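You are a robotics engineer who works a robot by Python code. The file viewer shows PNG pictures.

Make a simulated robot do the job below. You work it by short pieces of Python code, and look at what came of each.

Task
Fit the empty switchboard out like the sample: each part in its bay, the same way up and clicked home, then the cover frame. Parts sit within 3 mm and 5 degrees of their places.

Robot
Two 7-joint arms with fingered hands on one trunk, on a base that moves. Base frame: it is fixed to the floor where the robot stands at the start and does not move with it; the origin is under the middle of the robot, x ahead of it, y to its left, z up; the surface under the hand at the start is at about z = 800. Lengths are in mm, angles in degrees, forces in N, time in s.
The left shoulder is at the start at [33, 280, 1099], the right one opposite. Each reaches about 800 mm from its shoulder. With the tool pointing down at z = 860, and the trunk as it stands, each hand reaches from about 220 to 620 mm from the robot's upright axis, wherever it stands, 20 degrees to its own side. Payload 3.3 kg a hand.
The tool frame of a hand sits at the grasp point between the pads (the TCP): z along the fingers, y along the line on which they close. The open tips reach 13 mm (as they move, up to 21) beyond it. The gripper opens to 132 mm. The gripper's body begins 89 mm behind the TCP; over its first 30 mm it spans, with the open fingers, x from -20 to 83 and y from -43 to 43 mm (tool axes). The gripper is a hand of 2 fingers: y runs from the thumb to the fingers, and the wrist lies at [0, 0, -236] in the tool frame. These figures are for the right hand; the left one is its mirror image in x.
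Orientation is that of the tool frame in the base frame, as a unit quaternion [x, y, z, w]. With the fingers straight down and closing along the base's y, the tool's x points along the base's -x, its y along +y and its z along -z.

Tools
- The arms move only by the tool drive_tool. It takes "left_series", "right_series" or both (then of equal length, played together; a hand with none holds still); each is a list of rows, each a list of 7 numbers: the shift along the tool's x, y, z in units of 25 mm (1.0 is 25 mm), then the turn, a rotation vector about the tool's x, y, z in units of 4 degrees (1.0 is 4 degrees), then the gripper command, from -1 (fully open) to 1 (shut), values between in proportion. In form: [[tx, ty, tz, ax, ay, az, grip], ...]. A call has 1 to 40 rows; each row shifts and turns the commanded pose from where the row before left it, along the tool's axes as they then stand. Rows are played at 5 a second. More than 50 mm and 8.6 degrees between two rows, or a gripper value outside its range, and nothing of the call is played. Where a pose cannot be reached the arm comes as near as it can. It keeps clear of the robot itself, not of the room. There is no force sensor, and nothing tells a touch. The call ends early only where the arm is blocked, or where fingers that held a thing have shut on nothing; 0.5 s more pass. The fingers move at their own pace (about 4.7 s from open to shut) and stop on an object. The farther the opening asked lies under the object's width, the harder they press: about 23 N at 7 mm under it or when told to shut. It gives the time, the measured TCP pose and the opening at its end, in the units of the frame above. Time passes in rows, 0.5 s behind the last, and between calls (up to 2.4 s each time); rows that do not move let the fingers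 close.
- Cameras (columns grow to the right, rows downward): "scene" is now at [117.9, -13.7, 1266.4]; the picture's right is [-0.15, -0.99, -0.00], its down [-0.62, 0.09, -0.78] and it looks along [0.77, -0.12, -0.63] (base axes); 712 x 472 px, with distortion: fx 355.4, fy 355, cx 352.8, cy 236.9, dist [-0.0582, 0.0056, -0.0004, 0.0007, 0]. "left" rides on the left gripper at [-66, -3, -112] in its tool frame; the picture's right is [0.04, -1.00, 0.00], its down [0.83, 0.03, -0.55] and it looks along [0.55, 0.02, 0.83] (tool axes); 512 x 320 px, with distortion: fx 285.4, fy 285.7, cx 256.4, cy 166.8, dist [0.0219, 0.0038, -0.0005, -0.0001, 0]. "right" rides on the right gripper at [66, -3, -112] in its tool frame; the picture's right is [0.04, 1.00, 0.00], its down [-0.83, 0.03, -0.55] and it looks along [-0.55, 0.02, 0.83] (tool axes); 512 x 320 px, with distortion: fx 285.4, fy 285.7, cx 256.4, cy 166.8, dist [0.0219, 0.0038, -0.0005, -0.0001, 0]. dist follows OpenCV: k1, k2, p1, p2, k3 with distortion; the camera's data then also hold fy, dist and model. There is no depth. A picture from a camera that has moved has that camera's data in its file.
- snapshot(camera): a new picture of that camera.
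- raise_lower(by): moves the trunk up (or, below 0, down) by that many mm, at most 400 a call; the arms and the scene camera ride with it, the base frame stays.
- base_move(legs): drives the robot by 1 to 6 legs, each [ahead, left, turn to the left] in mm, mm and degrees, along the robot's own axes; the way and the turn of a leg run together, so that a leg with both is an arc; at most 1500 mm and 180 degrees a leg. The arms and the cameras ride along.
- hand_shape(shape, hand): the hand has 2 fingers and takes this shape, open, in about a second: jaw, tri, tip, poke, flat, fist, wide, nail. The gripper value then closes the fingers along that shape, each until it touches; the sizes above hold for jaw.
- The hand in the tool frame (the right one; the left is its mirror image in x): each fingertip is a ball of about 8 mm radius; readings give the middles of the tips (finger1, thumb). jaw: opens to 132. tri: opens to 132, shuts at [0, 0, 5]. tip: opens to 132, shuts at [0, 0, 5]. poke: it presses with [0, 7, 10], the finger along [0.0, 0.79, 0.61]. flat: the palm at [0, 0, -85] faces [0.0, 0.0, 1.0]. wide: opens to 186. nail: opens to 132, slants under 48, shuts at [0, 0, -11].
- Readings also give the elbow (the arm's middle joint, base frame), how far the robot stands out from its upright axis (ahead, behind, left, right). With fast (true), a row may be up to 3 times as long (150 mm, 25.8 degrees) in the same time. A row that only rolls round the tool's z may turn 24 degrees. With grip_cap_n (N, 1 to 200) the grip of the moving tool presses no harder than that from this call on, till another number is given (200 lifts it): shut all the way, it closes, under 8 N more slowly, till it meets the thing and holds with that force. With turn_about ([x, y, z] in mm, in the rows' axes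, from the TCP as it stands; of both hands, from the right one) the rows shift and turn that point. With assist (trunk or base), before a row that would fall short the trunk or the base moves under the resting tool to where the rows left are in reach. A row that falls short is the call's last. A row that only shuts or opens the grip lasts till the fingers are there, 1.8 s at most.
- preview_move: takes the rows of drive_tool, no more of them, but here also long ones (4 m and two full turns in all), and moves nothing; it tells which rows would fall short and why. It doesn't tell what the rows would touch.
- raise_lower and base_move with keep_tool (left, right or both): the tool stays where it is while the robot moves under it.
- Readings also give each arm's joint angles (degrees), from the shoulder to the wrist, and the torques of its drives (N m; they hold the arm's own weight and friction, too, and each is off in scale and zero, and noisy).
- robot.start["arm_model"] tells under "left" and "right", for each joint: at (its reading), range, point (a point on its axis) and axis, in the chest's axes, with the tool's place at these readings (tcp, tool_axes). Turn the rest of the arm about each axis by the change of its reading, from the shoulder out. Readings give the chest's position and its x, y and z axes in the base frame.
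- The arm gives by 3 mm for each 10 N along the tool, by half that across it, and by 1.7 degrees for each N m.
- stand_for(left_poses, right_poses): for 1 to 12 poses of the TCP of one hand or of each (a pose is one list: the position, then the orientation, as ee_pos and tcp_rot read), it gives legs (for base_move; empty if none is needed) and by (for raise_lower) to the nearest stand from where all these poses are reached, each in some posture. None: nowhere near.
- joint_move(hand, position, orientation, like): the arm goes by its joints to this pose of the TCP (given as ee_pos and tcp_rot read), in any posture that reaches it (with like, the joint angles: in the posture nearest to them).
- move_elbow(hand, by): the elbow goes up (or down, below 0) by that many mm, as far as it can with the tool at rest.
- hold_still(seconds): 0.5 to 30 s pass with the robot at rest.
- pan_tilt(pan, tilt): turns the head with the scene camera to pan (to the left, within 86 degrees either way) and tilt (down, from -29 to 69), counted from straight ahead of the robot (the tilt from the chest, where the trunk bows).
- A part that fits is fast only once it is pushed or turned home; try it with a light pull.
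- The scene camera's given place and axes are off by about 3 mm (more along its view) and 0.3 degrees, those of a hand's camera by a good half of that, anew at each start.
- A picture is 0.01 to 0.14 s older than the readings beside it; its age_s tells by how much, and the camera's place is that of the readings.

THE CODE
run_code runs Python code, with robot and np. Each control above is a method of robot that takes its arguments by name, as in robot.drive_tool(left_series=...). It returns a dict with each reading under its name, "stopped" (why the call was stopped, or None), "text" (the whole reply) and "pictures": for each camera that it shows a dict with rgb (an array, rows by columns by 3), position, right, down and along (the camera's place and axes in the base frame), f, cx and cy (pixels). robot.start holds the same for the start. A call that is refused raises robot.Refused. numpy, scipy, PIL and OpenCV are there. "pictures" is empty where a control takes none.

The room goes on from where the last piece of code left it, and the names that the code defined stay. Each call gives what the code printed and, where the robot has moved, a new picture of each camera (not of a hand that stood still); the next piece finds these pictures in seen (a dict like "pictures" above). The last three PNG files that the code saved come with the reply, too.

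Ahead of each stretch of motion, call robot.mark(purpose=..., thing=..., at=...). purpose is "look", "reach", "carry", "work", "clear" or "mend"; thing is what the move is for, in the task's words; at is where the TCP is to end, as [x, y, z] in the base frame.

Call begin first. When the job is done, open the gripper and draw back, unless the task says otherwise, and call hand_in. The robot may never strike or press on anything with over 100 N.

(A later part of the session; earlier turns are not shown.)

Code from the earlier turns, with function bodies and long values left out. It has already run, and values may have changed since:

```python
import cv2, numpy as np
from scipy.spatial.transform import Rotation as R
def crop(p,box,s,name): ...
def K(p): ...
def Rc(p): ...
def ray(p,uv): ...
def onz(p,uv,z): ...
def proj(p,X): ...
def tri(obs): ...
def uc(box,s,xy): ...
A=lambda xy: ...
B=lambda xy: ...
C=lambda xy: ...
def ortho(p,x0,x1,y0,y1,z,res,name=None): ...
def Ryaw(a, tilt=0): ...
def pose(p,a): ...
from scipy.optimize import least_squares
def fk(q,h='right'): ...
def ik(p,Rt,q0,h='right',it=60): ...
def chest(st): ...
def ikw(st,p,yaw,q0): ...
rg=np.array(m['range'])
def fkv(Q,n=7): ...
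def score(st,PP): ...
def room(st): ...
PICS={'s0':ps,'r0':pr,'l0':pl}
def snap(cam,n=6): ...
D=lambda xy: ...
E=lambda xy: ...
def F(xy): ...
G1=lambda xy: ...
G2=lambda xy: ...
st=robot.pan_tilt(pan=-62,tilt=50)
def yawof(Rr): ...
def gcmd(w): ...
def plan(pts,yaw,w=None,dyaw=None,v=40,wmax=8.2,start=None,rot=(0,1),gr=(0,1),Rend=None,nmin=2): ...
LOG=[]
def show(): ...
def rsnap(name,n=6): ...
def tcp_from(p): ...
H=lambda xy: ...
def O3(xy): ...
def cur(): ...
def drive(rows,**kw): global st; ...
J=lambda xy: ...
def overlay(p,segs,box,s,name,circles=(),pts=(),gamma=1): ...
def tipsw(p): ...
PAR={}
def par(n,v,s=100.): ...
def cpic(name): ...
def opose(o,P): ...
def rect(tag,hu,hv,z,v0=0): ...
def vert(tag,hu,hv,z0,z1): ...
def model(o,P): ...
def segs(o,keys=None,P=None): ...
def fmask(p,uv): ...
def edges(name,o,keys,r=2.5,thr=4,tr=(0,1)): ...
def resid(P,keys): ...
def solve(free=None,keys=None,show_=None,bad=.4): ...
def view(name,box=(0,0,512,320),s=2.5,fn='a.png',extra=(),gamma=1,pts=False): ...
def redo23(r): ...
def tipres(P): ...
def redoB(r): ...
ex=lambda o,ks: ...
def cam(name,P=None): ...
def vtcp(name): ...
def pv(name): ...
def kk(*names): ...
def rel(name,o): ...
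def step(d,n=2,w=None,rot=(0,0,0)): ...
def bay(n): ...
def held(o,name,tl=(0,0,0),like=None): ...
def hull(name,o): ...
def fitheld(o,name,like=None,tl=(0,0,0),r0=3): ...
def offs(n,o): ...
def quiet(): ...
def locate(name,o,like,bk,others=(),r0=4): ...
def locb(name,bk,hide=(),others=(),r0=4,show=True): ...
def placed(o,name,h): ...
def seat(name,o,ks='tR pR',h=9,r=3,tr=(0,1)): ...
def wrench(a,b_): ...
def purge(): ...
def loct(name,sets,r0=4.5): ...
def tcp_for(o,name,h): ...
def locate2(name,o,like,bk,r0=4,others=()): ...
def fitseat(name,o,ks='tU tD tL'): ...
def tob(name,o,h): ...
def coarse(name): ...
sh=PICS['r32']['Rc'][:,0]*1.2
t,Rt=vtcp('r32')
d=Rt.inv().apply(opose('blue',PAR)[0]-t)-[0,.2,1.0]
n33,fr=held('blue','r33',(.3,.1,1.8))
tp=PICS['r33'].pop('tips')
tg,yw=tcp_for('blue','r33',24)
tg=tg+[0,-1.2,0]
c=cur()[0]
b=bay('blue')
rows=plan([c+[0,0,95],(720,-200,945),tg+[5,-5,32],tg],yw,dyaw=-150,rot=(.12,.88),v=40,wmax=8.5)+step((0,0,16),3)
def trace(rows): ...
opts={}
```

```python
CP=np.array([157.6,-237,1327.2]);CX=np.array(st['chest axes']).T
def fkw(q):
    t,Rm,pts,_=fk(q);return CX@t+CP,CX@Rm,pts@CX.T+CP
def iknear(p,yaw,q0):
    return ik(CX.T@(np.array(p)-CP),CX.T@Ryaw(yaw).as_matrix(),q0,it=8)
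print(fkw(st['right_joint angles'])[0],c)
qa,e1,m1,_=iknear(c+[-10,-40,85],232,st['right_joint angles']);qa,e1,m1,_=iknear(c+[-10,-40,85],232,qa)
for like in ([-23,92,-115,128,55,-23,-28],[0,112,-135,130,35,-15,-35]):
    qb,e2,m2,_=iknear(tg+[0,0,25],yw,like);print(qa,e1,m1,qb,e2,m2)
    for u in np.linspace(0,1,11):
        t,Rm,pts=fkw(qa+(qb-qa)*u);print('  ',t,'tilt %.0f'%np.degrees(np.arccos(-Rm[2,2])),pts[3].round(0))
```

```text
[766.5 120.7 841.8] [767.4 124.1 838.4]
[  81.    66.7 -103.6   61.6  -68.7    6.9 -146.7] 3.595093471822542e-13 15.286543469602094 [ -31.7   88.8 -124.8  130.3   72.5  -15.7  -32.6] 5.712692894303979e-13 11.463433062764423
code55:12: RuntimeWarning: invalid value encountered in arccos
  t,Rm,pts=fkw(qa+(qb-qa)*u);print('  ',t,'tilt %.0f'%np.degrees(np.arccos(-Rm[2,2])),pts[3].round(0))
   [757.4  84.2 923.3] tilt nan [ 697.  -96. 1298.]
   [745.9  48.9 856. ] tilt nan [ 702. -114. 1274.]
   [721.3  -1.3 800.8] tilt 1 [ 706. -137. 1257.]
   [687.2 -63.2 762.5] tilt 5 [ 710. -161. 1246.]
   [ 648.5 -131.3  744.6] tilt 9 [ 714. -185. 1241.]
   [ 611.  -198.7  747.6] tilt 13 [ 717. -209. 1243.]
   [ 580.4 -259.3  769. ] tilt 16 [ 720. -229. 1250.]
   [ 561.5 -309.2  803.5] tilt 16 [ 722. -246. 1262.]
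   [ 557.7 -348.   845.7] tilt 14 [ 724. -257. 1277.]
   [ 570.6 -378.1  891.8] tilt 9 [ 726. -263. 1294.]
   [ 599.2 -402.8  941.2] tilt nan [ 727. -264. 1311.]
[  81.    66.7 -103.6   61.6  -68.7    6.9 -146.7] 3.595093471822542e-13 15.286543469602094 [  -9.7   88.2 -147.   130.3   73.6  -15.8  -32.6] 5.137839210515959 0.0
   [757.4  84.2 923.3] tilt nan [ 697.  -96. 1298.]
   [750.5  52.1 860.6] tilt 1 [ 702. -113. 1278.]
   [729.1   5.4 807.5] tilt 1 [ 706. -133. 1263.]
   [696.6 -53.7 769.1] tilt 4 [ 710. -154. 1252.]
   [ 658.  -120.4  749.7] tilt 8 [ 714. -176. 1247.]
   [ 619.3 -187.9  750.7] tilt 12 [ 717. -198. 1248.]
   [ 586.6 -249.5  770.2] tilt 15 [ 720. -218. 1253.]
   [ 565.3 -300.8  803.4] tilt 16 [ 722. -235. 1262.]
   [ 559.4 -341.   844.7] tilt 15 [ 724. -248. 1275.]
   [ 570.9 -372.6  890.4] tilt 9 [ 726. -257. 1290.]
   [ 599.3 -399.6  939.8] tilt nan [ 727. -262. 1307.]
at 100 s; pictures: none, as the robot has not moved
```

```python
def manifold(p,yaw,q0,j1s=range(90,-61,-15)):
    pt=CX.T@(np.array(p)-CP);Rt=CX.T@Ryaw(yaw).as_matrix();x=np.array(q0[1:],float);out=[]
    for j1 in j1s:
        def f(x):
            t,Rm,_,_=fk(np.r_[j1,x]);return np.r_[t-pt,200*cv2.Rodrigues(Rt@Rm.T)[0].ravel()]
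        s=least_squares(f,x);x=s.x;q=np.r_[j1,x];print('   ',q.round(0),'err %.0f'%np.linalg.norm(s.fun),'mg %.0f'%np.min(np.minimum(q-rg[:,0],rg[:,1]-q)),fkw(q)[2][3].round(0))
for p_ in[(599,-403,940),(599,-403,875),(599,-403,800),(700,-220,935)]:
    print(p_);manifold(p_,82.5,[80,141,-146,130,-31,-28,-26])
print('start');manifold((755,40,928),207,[81,67,-104,62,-69,7,-130])
```

```text
(599, -403, 940)
    [  90.  181. -115.  130.  -70.  -16.  -47.] err 0 mg -34 [ 453. -519. 1317.]
    [  75.  171. -131.  131.  -46.  -14.  -45.] err 0 mg -24 [ 498. -508. 1384.]
    [  60.  154. -146.  131.  -18.  -12.  -42.] err 0 mg -7 [ 572. -464. 1436.]
    [  45.  129. -163.  131.   19.  -12.  -38.] err 0 mg -16 [ 665. -377. 1434.]
    [  30.   96. -180.  131.   63.  -15.  -32.] err 2 mg -33 [ 726. -273. 1338.]
    [  15.   80. -180.  130.   85.  -17.  -31.] err 1 mg -33 [ 723. -248. 1269.]
    [   0.   87. -158.  130.   75.  -16.  -32.] err 0 mg -11 [ 727. -261. 1302.]
    [ -15.   88. -142.  130.   73.  -16.  -32.] err 0 mg 5 [ 727. -263. 1307.]
    [ -30.   89. -126.  130.   72.  -16.  -33.] err 0 mg 12 [ 727. -264. 1310.]
    [ -45.   89. -111.  130.   72.  -16.  -33.] err 0 mg 12 [ 727. -265. 1311.]
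    [-60.  89. -96. 130.  72. -16. -33.] err 0 mg 6 [ 727. -265. 1313.]
(599, -403, 875)
    [  90.  172. -135.  120.  -49.  -21.  -54.] err 0 mg -25 [ 490. -515. 1309.]
    [  75.  151. -155.  122.  -17.  -17.  -45.] err 0 mg -8 [ 582. -478. 1368.]
    [  60.  112. -180.  122.   28.  -17.  -28.] err 10 mg -33 [ 705. -342. 1358.]
    [  45.   91. -181.  123.   46.  -21.  -18.] err 20 mg -34 [ 728. -259. 1312.]
    [  30.   75. -181.  121.   67.  -26.  -14.] err 15 mg -34 [ 719. -222. 1248.]
    [  15.   62. -181.  117.   89.  -31.  -17.] err 1 mg -34 [ 695. -227. 1189.]
    [   0.   28. -209.  110.  142.  -49.  -21.] err 0 mg -62 [ 584. -257. 1076.]
    [ -15.   11. -224.  107.  185.  -54.  -43.] err 0 mg -101 [ 509. -323. 1060.]
    [ -30.   -2. -242.  111.  223.  -47.  -60.] err 0 mg -139 [ 446. -386. 1082.]
    [ -45.   -8. -261.  114.  247.  -39.  -64.] err 0 mg -163 [ 418. -438. 1125.]
    [ -60.   -8. -279.  117.  267.  -32.  -63.] err 0 mg -183 [ 416. -478. 1179.]
(599, -403, 800)
    [  90.  142. -173.  108.   -7.  -17.  -44.] err 0 mg -26 [ 614. -459. 1300.]
    [  75.  118. -180.  114.   11.  -14.  -26.] err 43 mg -33 [ 692. -372. 1335.]
    [  60.   89. -181.  115.   24.  -19.   -3.] err 59 mg -34 [ 728. -242. 1299.]
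    [  45.   66. -182.  113.   41.  -29.   10.] err 47 mg -35 [ 706. -173. 1225.]
    [  30.   54. -183.  108.   62.  -37.   11.] err 25 mg -36 [ 675. -174. 1166.]
    [  15.   41. -190.   99.   87.  -48.   10.] err 0 mg -43 [ 632. -204. 1111.]
    [   0.   15. -223.   88.  128.  -76.   11.] err 0 mg -76 [ 532. -251. 1052.]
    [ -15.   -0. -225.   88.  232.  -76.  -91.] err 0 mg -148 [ 453. -324. 1052.]
    [ -30.  -11. -252.   96.  260.  -57.  -94.] err 0 mg -176 [ 404. -381. 1081.]
    [ -45.  -12. -274.  100.  276.  -45.  -88.] err 0 mg -192 [ 399. -432. 1122.]
    [ -60.   -7. -295.  102.  292.  -35.  -79.] err 0 mg -208 [ 420. -475. 1172.]
(700, -220, 935)
    [  90.  130. -115.  124.  -69.  -13.   -3.] err 0 mg 15 [ 671. -403. 1316.]
    [  75.  126. -113.  125.  -55.  -11.   -1.] err 0 mg 19 [ 684. -383. 1356.]
    [  60.  123. -109.  125.  -43.  -10.    1.] err 0 mg 19 [ 693. -356. 1388.]
    [  45.  121. -104.  125.  -32.   -9.    3.] err 0 mg 19 [ 700. -327. 1411.]
    [ 30. 119. -99. 126. -22.  -8.   5.] err 0 mg 18 [ 704. -296. 1427.]
    [ 15. 118. -92. 126. -13.  -8.   7.] err 0 mg 18 [ 706. -264. 1437.]
    [  0. 119. -86. 126.  -3.  -7.   8.] err 0 mg 18 [ 707. -231. 1441.]
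    [-15. 119. -80. 126.   6.  -7.  10.] err 0 mg 18 [ 706. -198. 1440.]
    [-30. 121. -74. 126.  17.  -8.  12.] err 0 mg 18 [ 702. -163. 1433.]
    [-45. 124. -70. 126.  28.  -8.  14.] err 0 mg 18 [ 697. -127. 1419.]
    [-60. 127. -67. 125.  40.  -9.  17.] err 0 mg 6 [ 688.  -92. 1395.]
start
    [  90.   76. -115.   78.  -65.    5. -116.] err 0 mg 19 [ 717. -141. 1315.]
    [  75.   77.  -94.   76.  -71.    1. -119.] err 0 mg 13 [ 717. -145. 1301.]
    [  60.   77.  -74.   74.  -75.   -3. -122.] err 0 mg 9 [ 716. -149. 1287.]
    [  45.   74.  -52.   72.  -81.   -9. -125.] err 0 mg 3 [ 714. -152. 1269.]
    [  30.   68.  -22.   67.  -91.  -22. -131.] err 0 mg -7 [ 705. -151. 1236.]
    [  15.   65.    0.   73.  -95.  -28. -131.] err 13 mg -11 [ 702. -175. 1213.]
    [   0.   74.    0.   85.  -81.  -17. -126.] err 28 mg 3 [ 717. -206. 1245.]
    [ -15.   85.   -1.   91.  -66.   -6. -119.] err 36 mg 18 [ 728. -214. 1294.]
    [ -30.   98.   -2.   94.  -50.    4. -111.] err 35 mg 34 [ 727. -190. 1347.]
    [ -45.  112.   -2.   92.  -36.   12. -100.] err 21 mg 21 [ 710. -137. 1384.]
    [-60. 134. -19.  87.  -4.  23. -79.] err 0 mg 6 [ 659.  -51. 1400.]
at 100 s; pictures: none, as the robot has not moved
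```

```python
rows=plan([c+[0,0,90],(718,-160,938)],125,dyaw=-107,rot=(.15,1),v=40,wmax=8.5)
pv_=robot.preview_move(right_series=rows)['text'];print(len(rows),pv_);assert pv_.startswith('every')
robot.mark(purpose='carry',thing='blue switch part',at=[float(b[0]),float(b[1]),878])
drive(rows)
rows=plan([tg+[5,-5,30],tg],yw,rot=(0,.8),v=30,wmax=8.5)+step((0,0,16),3)
print(len(rows),robot.preview_move(right_series=rows+step((0,0,27),2))['text']);print(robot.preview_move(right_series=rows)['text']);print(trace(rows))
```

```text
18 every row is in reach
right fingertips at the last pose, as now bent (base frame): [[695.0, -177.0, 932.0], [740.0, -145.0, 933.0]]
read [717.9, -162.0, 937.8] t 104.2 stop None p [ 718.2 -162.5  938.1] yaw -234.96 tilt [-0.1, 0.14] w 40.0 [[0.0, 28.2, 5.2], [0.0, -26.7, 3.9]] 
  q [77.2, 116.4, -107.1, 118.8, -61.7, -8.3, -37.1] tau [-1.0, 3.38, 3.49, 0.08, 0.01, -0.02, -0.04] chest [157.8, -236.8, 1327.2]
16 every row is in reach
right fingertips at the last pose, as now bent (base frame): [[571.0, -397.0, 866.0], [625.0, -404.0, 867.0]]
every row is in reach
right fingertips at the last pose, as now bent (base frame): [[571.0, -397.0, 893.0], [625.0, -404.0, 894.0]]
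[[ 716.4 -166.5  938.3 -236.5]
 [ 710.9 -178.2  938.6 -240.8]
 [ 701.8 -197.9  939.1 -245.6]
 [ 689.9 -223.2  939.6 -250.5]
 [ 677.9 -248.7  939.8 -255.3]
 [ 665.8 -274.2  939.7 -260.1]
 [ 653.7 -299.6  939.2 -264.9]
 [ 641.4 -325.   938.2 -269.7]
 [ 629.  -350.2  936.2   85.5]
 [ 616.4 -374.9  932.7   82.7]
 [ 606.4 -393.4  927.3   82.5]
 [ 600.5 -402.2  920.2   82.5]
 [ 599.2 -402.8  916.2   82.5]
 [ 599.2 -402.8  910.9   82.5]
 [ 599.2 -402.8  905.5   82.5]
 [ 599.2 -402.8  900.2   82.5]]
at 104 s; pictures: scene, right
```

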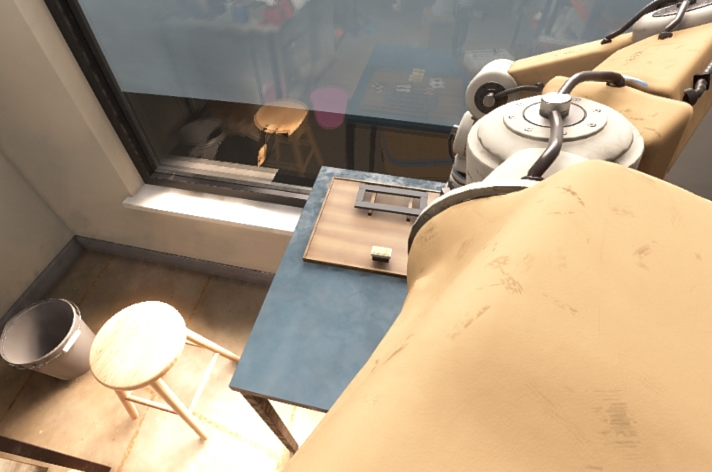

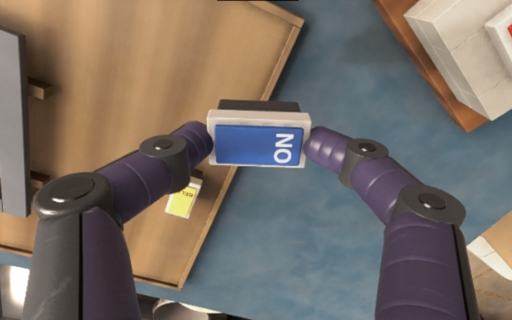

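```python
rsnap('r34');n34,fr=held('blue','r34',like='r33');tp=PICS['r34'].pop('tips');PICS['r34']['hide']=PICS['r33']['hide']
for r in(1.3,1.1):
    edges('r34',n34,'tU tD tL tR pR bR',r);edges('r34',n34,'vUR vDR',r,tr=(.2,1));solve(fr,kk('r34'),lambda n:0)
PICS['r34']['tips']=tp;rel('r34',n34)
drive(rows)
BK='tU tD 3R tR tL'
coarse('r35');d,e=locate2('r35','blue','r34',BK,2.5)
```

```text
chi2 27.2 edges 8 
bad [(('r34', 'blue@r34', 'vDR'), 0.7, 0.06)]
chi2 28.1 edges 8 
bad [(('r34', 'blue@r34', 'vDR'), 0.72, 0.05)]
tcp [ 718.2 -162.5  938.1] yaw -234.96 blue@r34 in tool [0.46, -0.06, 2.33]
read [598.8, -401.0, 899.3] t 110.2 stop None p [ 598.9 -401.4  898.2] yaw 82.74 tilt [-0.03, -0.3] w 40.0 [[0.0, 28.2, 5.2], [0.0, -26.7, 3.9]] 
  q [-34.7, 84.6, -113.3, 123.8, 65.7, -20.8, -27.9] tau [-3.85, 10.67, -2.53, 1.18, -0.06, -0.09, 0.01] chest [157.4, -237.4, 1326.6]
chi2 33.4 edges 5 r35_0 0.56±0.30; r35_1 0.43±0.14; r35_2 1.16±0.25; r35_3 -0.01±0.06; r35_4 -0.08±0.09; r35_5 0.01±0.06
bad [(('r35', 'board', '3R'), -0.49, 0.14)]
blue@r35 bottom off (u,v,w) [0.24, 1.12, 6.7] top off [0.24, 0.65, 34.34] yaw,pitch,roll [0.22, -0.0, 0.98]
at 110 s; pictures: scene, right, a.png
```

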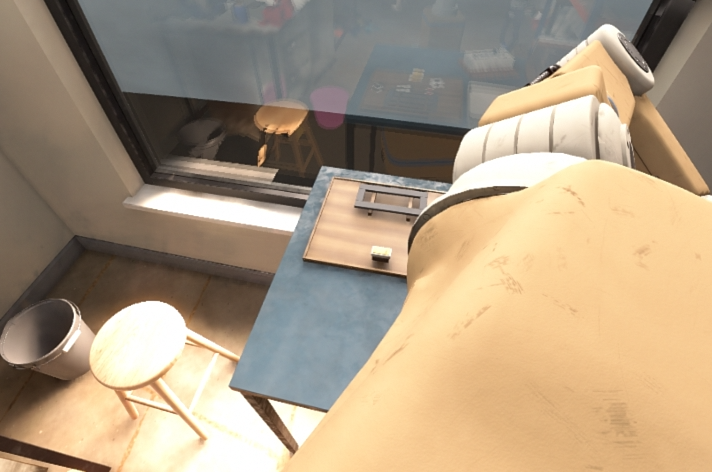

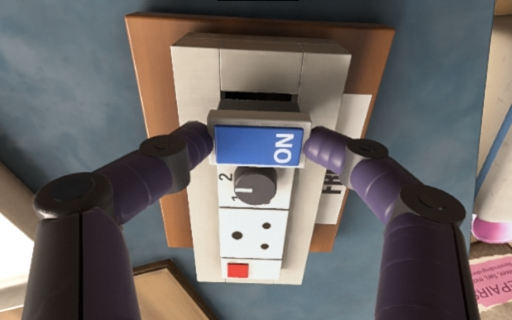

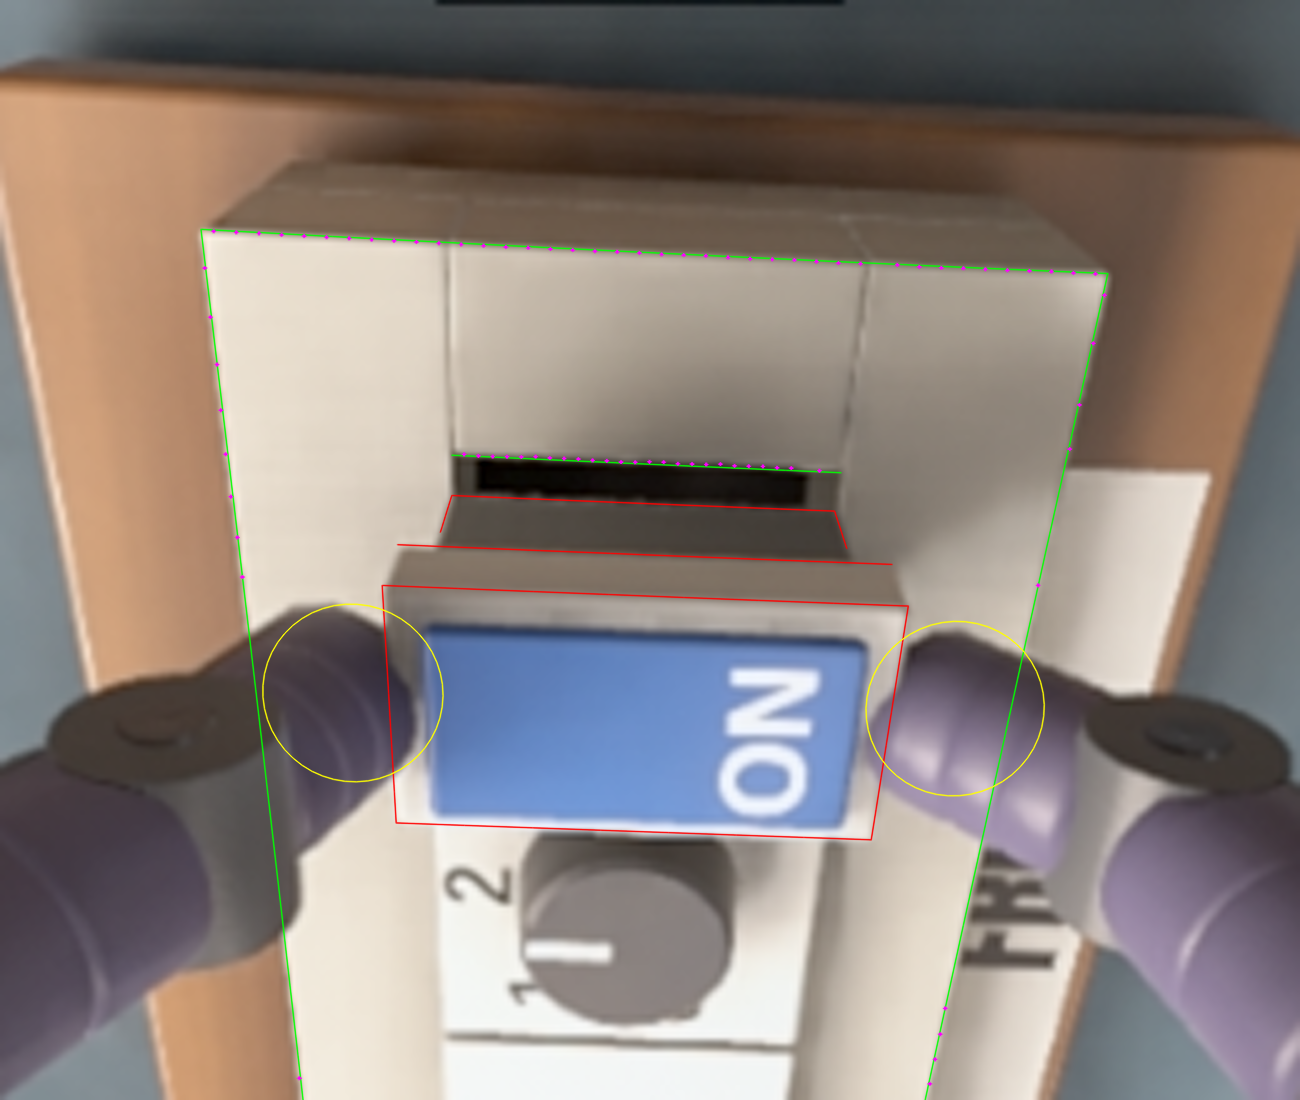

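```python
drive(step((1.2,.15,4.4),2))
coarse('r36');d,e=locate2('r36','blue','r34',BK,2.5);a0=LOG[-1]
```

```text
read [598.1, -403.5, 893.9] t 111.0 stop None p [ 598.6 -403.8  894.7] yaw 82.18 tilt [-0.16, -0.35] w 40.0 [[0.0, 28.2, 5.2], [0.0, -26.7, 3.9]] 
  q [-34.5, 83.8, -113.1, 122.7, 65.3, -21.0, -26.8] tau [-3.35, 11.01, -2.64, 1.76, -0.1, -0.03, -0.07] chest [157.4, -237.4, 1326.6]
chi2 6.7 edges 4 r36_0 0.29±0.30; r36_1 0.31±0.14; r36_2 -0.26±0.26; r36_3 -0.02±0.07; r36_4 -0.02±0.09; r36_5 -0.02±0.06
bad []
blue@r36 bottom off (u,v,w) [-0.22, -1.44, 1.86] top off [-0.14, -1.94, 29.49] yaw,pitch,roll [-0.28, 0.17, 1.04]
at 111 s; pictures: scene, right, a.png
```

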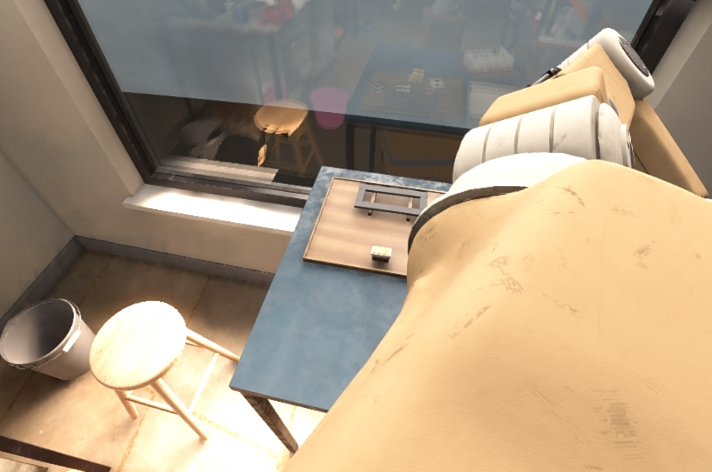

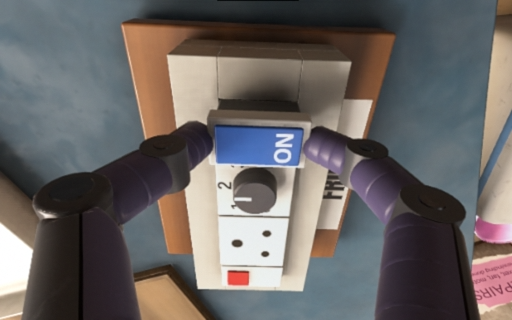

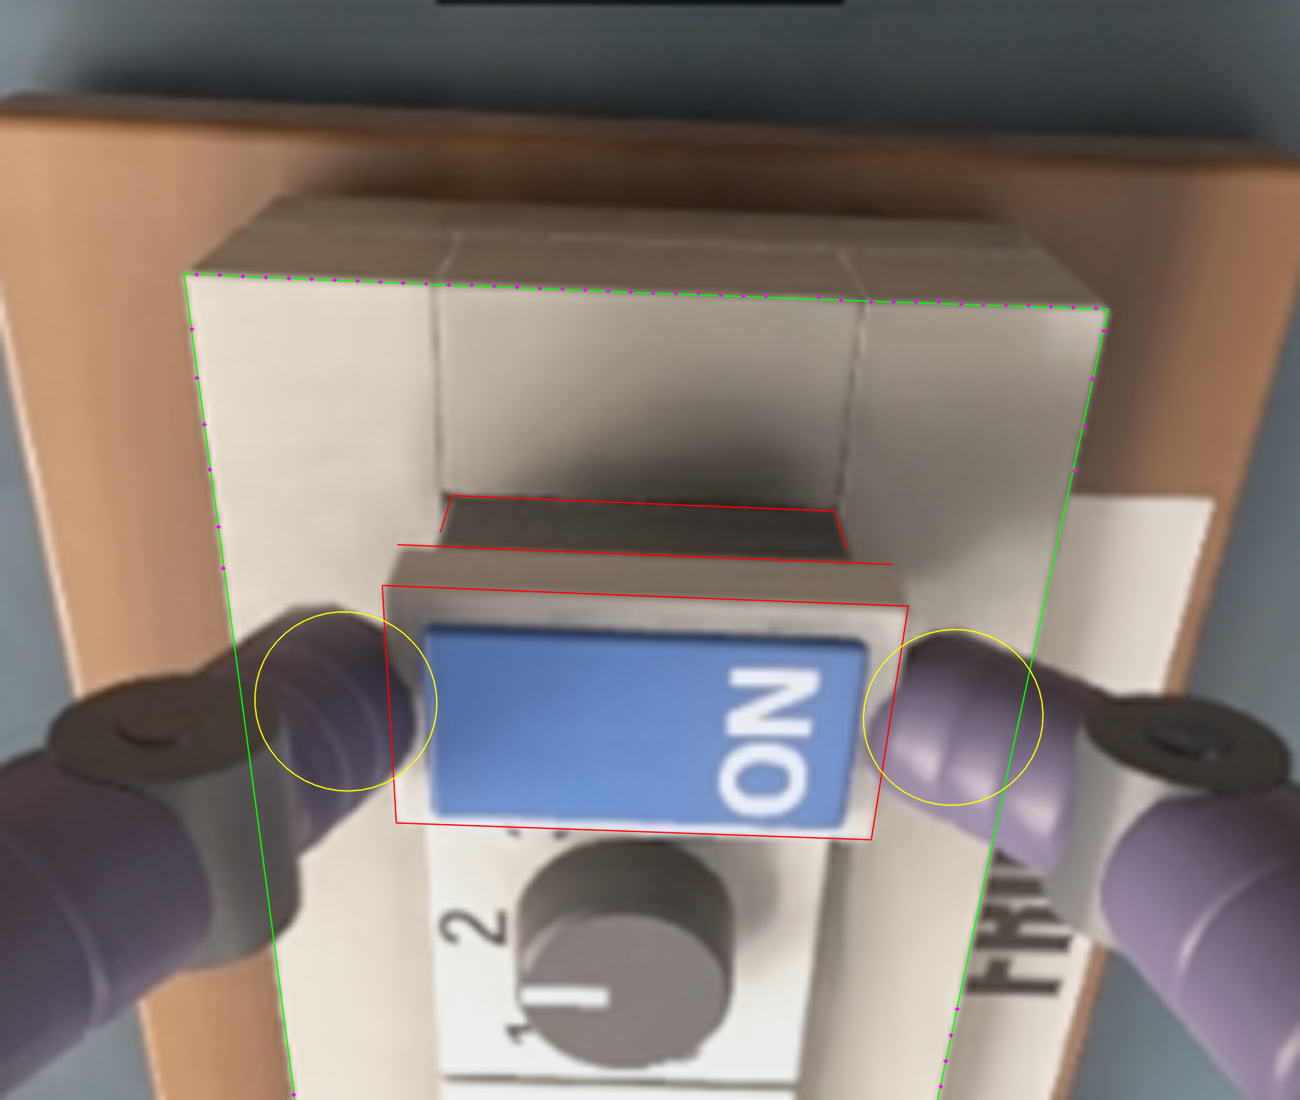

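```python
drive(step((-.75,0,.6),1))
coarse('r37');d,e=locate2('r37','blue','r34',BK,2.5)
if abs(d[0])<.8 and -.8<d[1]<.5:
    drive(step((0,0,d[2]+3.2),2));print(wrench(a0,LOG[-1]))
    coarse('r38');d,e=locate2('r38','blue','r34',BK,2.5)
```

```text
read [598.3, -402.6, 892.8] t 111.7 stop None p [ 597.2 -401.9  894.7] yaw 82.27 tilt [-0.17, -0.27] w 40.0 [[0.0, 28.2, 5.2], [0.0, -26.7, 3.9]] 
  q [-34.3, 83.9, -112.9, 122.9, 64.9, -21.2, -26.7] tau [-3.77, 11.42, -2.21, 1.66, -0.02, -0.07, -0.08] chest [157.4, -237.4, 1326.6]
chi2 10.6 edges 4 r37_0 1.37±0.29; r37_1 -0.52±0.14; r37_2 -0.66±0.25; r37_3 -0.03±0.06; r37_4 -0.09±0.09; r37_5 0.02±0.06
bad []
blue@r37 bottom off (u,v,w) [-0.44, -0.46, 1.48] top off [-0.38, -0.93, 29.11] yaw,pitch,roll [-0.27, 0.14, 0.97]
read [599.7, -403.2, 889.1] t 112.3 stop None p [ 597.9 -400.8  888.6] yaw 82.26 tilt [0.02, -0.31] w 40.0 [[0.0, 28.2, 5.2], [0.0, -26.7, 3.9]] 
  q [-33.9, 83.4, -112.5, 122.0, 64.2, -21.6, -26.1] tau [-4.0, 10.48, -2.78, 1.24, -0.07, -0.13, 0.03] chest [157.4, -237.4, 1326.6]
[ 0.4 -0.3 -0.2]
chi2 12.8 edges 4 r38_0 0.93±0.29; r38_1 -1.63±0.13; r38_2 0.89±0.24; r38_3 -0.08±0.06; r38_4 -0.04±0.09; r38_5 0.03±0.06
bad []
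blue@r38 bottom off (u,v,w) [-0.23, -0.27, -3.08] top off [-0.23, -0.79, 24.56] yaw,pitch,roll [-0.25, -0.01, 1.06]
at 112 s; pictures: scene, right, a.png
```

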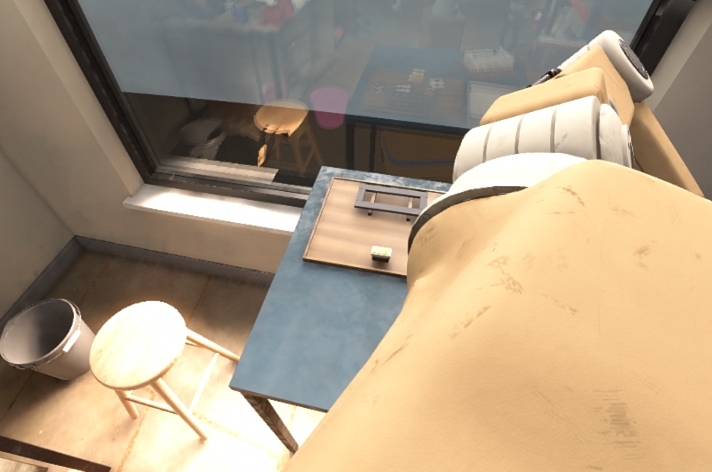

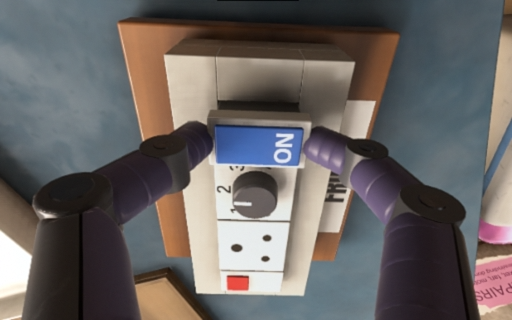

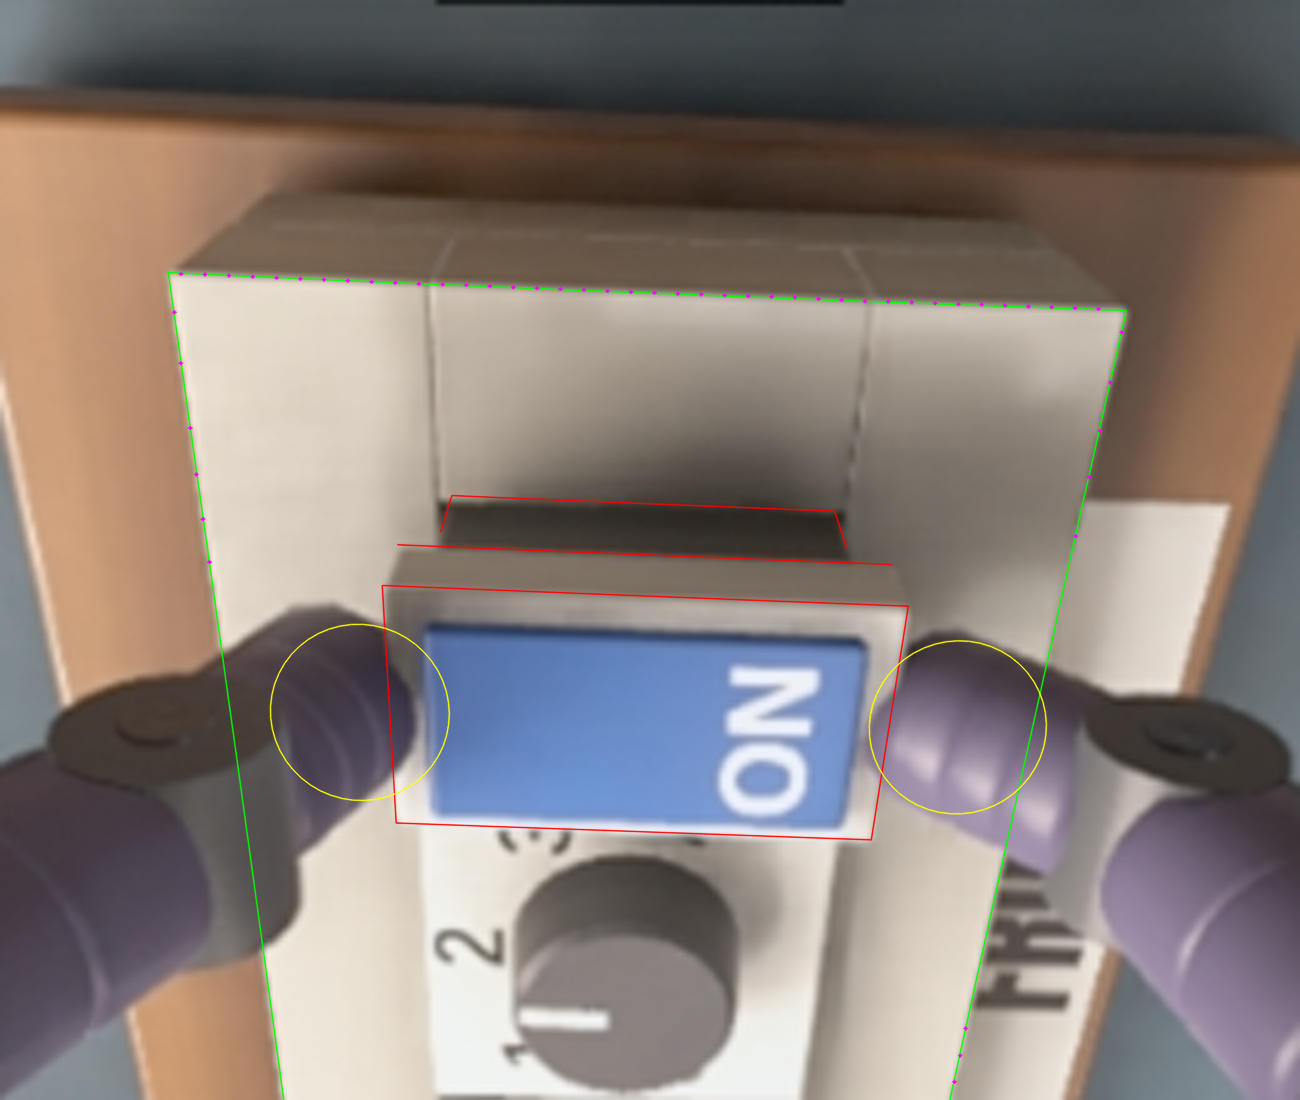

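```python
drive(step((-.3,0,10.5),4));w_=wrench(a0,LOG[-1]);print(w_)
coarse('r39');d,e=locate2('r39','blue','r34',BK,2.5)
assert d[2]<-11.5 and abs(w_[2])<8
robot.mark(purpose='work',thing='blue switch part',at=[float(b[0]),float(b[1]),886])
drive(step((0,0,0),1,w=50)+step((.4,0,-18.5),2,w=50)+step((0,0,0),1,w=0)+step((0,0,19.5),5,w=0));print(wrench(a0,LOG[-1]))
BK='tU tD tR tL'
coarse('r40');locb('r40',BK,r0=2.5);n=seat('r40','blue',r=2);_=view('r40',(130,20,390,310),4,'b.png',pts=True,gamma=.8)
```

```text
read [599.2, -402.8, 881.5] t 113.4 stop None p [ 600.7 -403.   881. ] yaw 82.26 tilt [-0.1, -0.28] w 40.0 [[0.0, 28.2, 5.2], [0.0, -26.7, 3.9]] 
  q [-32.8, 82.8, -111.6, 120.3, 61.9, -22.2, -24.2] tau [-3.29, 10.92, -1.98, 0.94, 0.08, -0.3, 0.01] chest [156.9, -237.3, 1326.6]
[ 1.3 -0.1 -3.4]
chi2 11.4 edges 4 r39_0 -0.68±0.27; r39_1 1.24±0.11; r39_2 -1.12±0.22; r39_3 -0.04±0.06; r39_4 0.03±0.09; r39_5 0.05±0.06
bad []
blue@r39 bottom off (u,v,w) [0.58, 0.37, -12.67] top off [0.66, -0.1, 14.96] yaw,pitch,roll [-0.23, 0.18, 0.98]
read [599.0, -401.7, 885.7] t 119.5 stop None p [ 599.3 -401.6  888. ] yaw 82.22 tilt [0.16, -0.09] w 0.0 [[-0.5, 7.1, 3.9], [0.0, -3.5, 2.6]] 
  q [-33.7, 83.5, -111.8, 121.1, 62.8, -21.7, -24.8] tau [-0.79, 4.28, 0.61, -1.28, -0.43, -0.04, -0.01] chest [153.5, -236.6, 1326.9]
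[ -0.5  -1.2 -26.9]
chi2 8.0 edges 4 r40_0 0.31±0.29; r40_1 -0.31±0.11; r40_2 -0.73±0.14; r40_3 -0.05±0.04; r40_4 -0.04±0.10; r40_5 0.00±0.08
bad []
tcp in board [0.38, -61.2, 24.67] yaw -0.29
r40 blue top over board 7.84
at 119 s; pictures: scene, right, a.png, b.png
```

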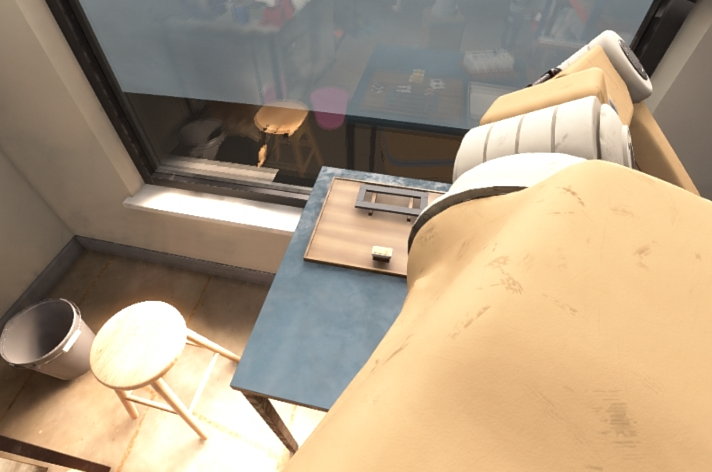

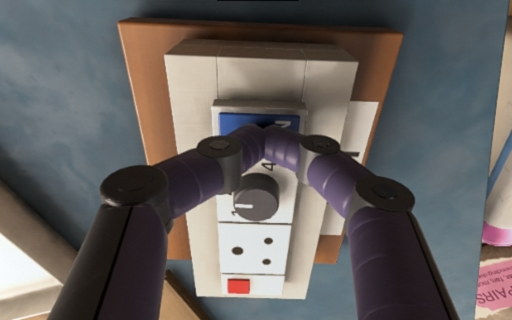

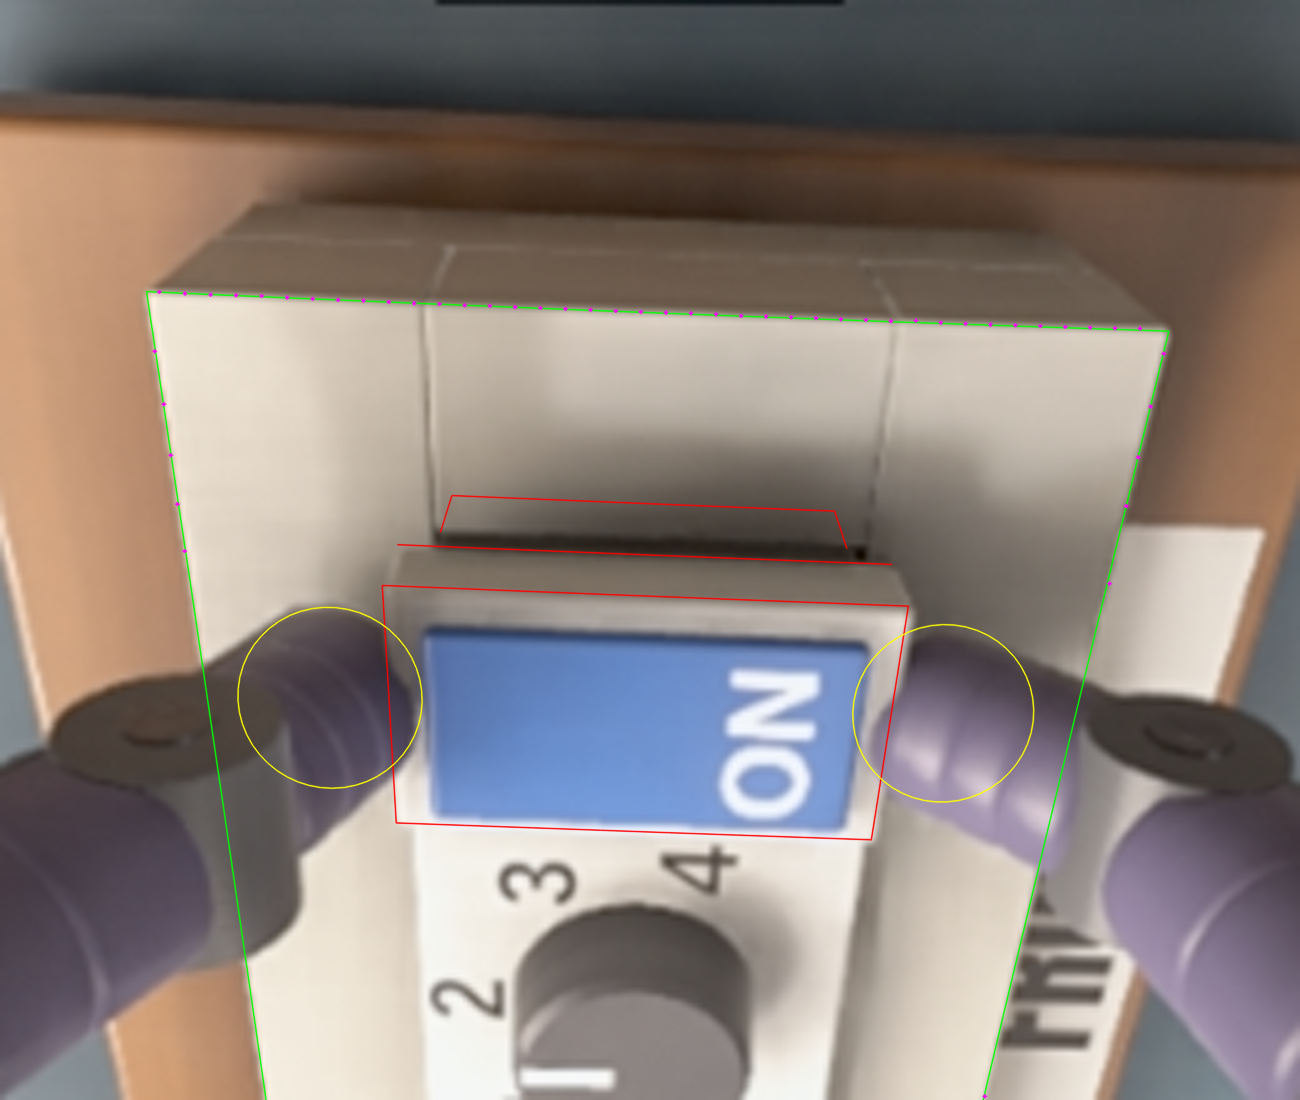

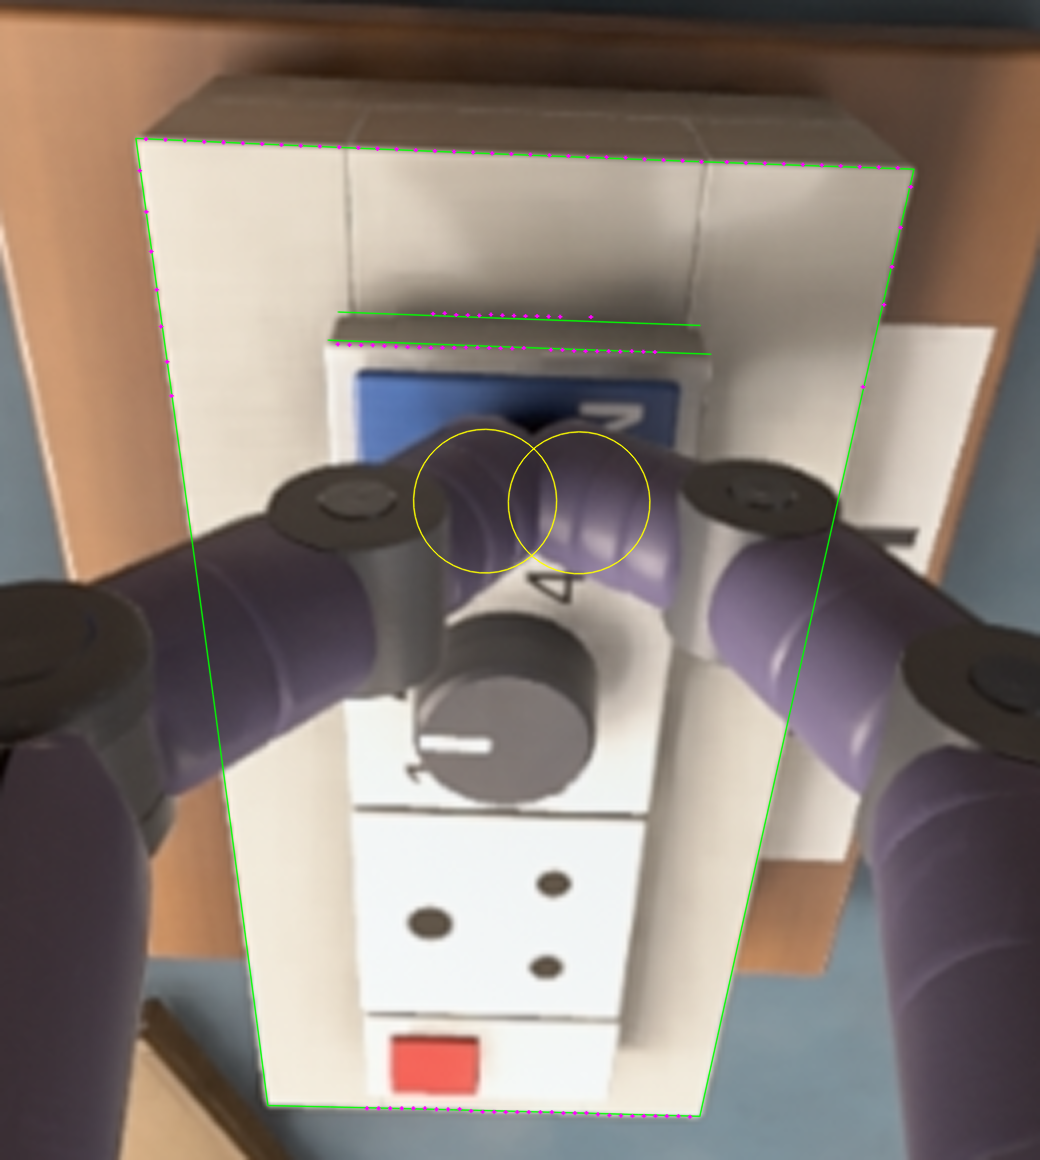

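```python
drive(step((0,0,-14),3,w=0)+step((0,0,0),1,w=51));a0=LOG[-1]
coarse('r41');locb('r41',BK,r0=2.5);n=fitseat('r41','blue','tU tD');_=view('r41',(130,20,390,310),4,'a.png',pts=True,gamma=.9)
d=tob('r41','blue',12.4);print(d);assert np.abs(d[:2]).max()<2.5 and 11<d[2]<20
drive(step(d,3)+step((0,0,0),2,w=37)+step((0,0,-4),2,w=37),grip_cap_n=4);print(wrench(a0,LOG[-1]))
coarse('r42');locb('r42',BK,r0=2.5);n=seat('r42','blue',r=2);_=view('r42',(130,20,390,310),4,'b.png',pts=True,gamma=.9)
```

```text
read [598.4, -401.0, 890.6] t 121.0 stop None p [ 597.9 -400.2  890.4] yaw 82.25 tilt [-0.08, -0.21] w 50.1 [[-0.6, 32.9, 5.2], [-0.3, -33.6, 5.3]] 
  q [-34.3, 83.8, -112.0, 122.5, 64.0, -21.6, -26.3] tau [-4.14, 10.43, -2.79, 2.07, 0.03, -0.05, -0.07] chest [157.0, -237.6, 1327.6]
chi2 10.4 edges 4 r41_0 0.70±0.29; r41_1 -0.80±0.14; r41_2 0.17±0.24; r41_3 -0.12±0.06; r41_4 -0.08±0.09; r41_5 -0.01±0.06
bad []
tcp in board [-0.64, -60.3, 28.1] yaw -0.27
r41 blue top over board 9.24
chi2 36.1 edges 8 
bad [(('r41', 'blue@r41', 'tU'), -0.15, 0.59)]
blue@r41 bottom off (u,v,w) [-0.07, 0.59, -19.94] top off [-0.07, 0.59, 7.7] yaw,pitch,roll [-0.34, 0.0, 0.0]
[ 1.2 -0.6 15.7]
read [599.2, -402.1, 879.5] t 123.5 stop None p [ 597.7 -403.1  879.4] yaw 82.27 tilt [-0.03, -0.25] w 41.0 [[-0.4, 29.0, 4.8], [-0.4, -29.0, 4.3]] 
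  q [-33.4, 82.4, -111.0, 120.2, 62.0, -22.5, -24.5] tau [-3.84, 12.13, -2.64, 2.44, 0.34, 0.17, -0.01] chest [157.3, -238.1, 1327.5]
[-0.   1.4  4.1]
chi2 12.5 edges 4 r42_0 1.36±0.27; r42_1 0.37±0.11; r42_2 -0.84±0.22; r42_3 -0.07±0.06; r42_4 -0.09±0.09; r42_5 0.02±0.06
bad []
tcp in board [0.06, -62.06, 15.99] yaw -0.28
r42 blue top over board 9.37
at 123 s; pictures: scene, right, a.png, b.png
```

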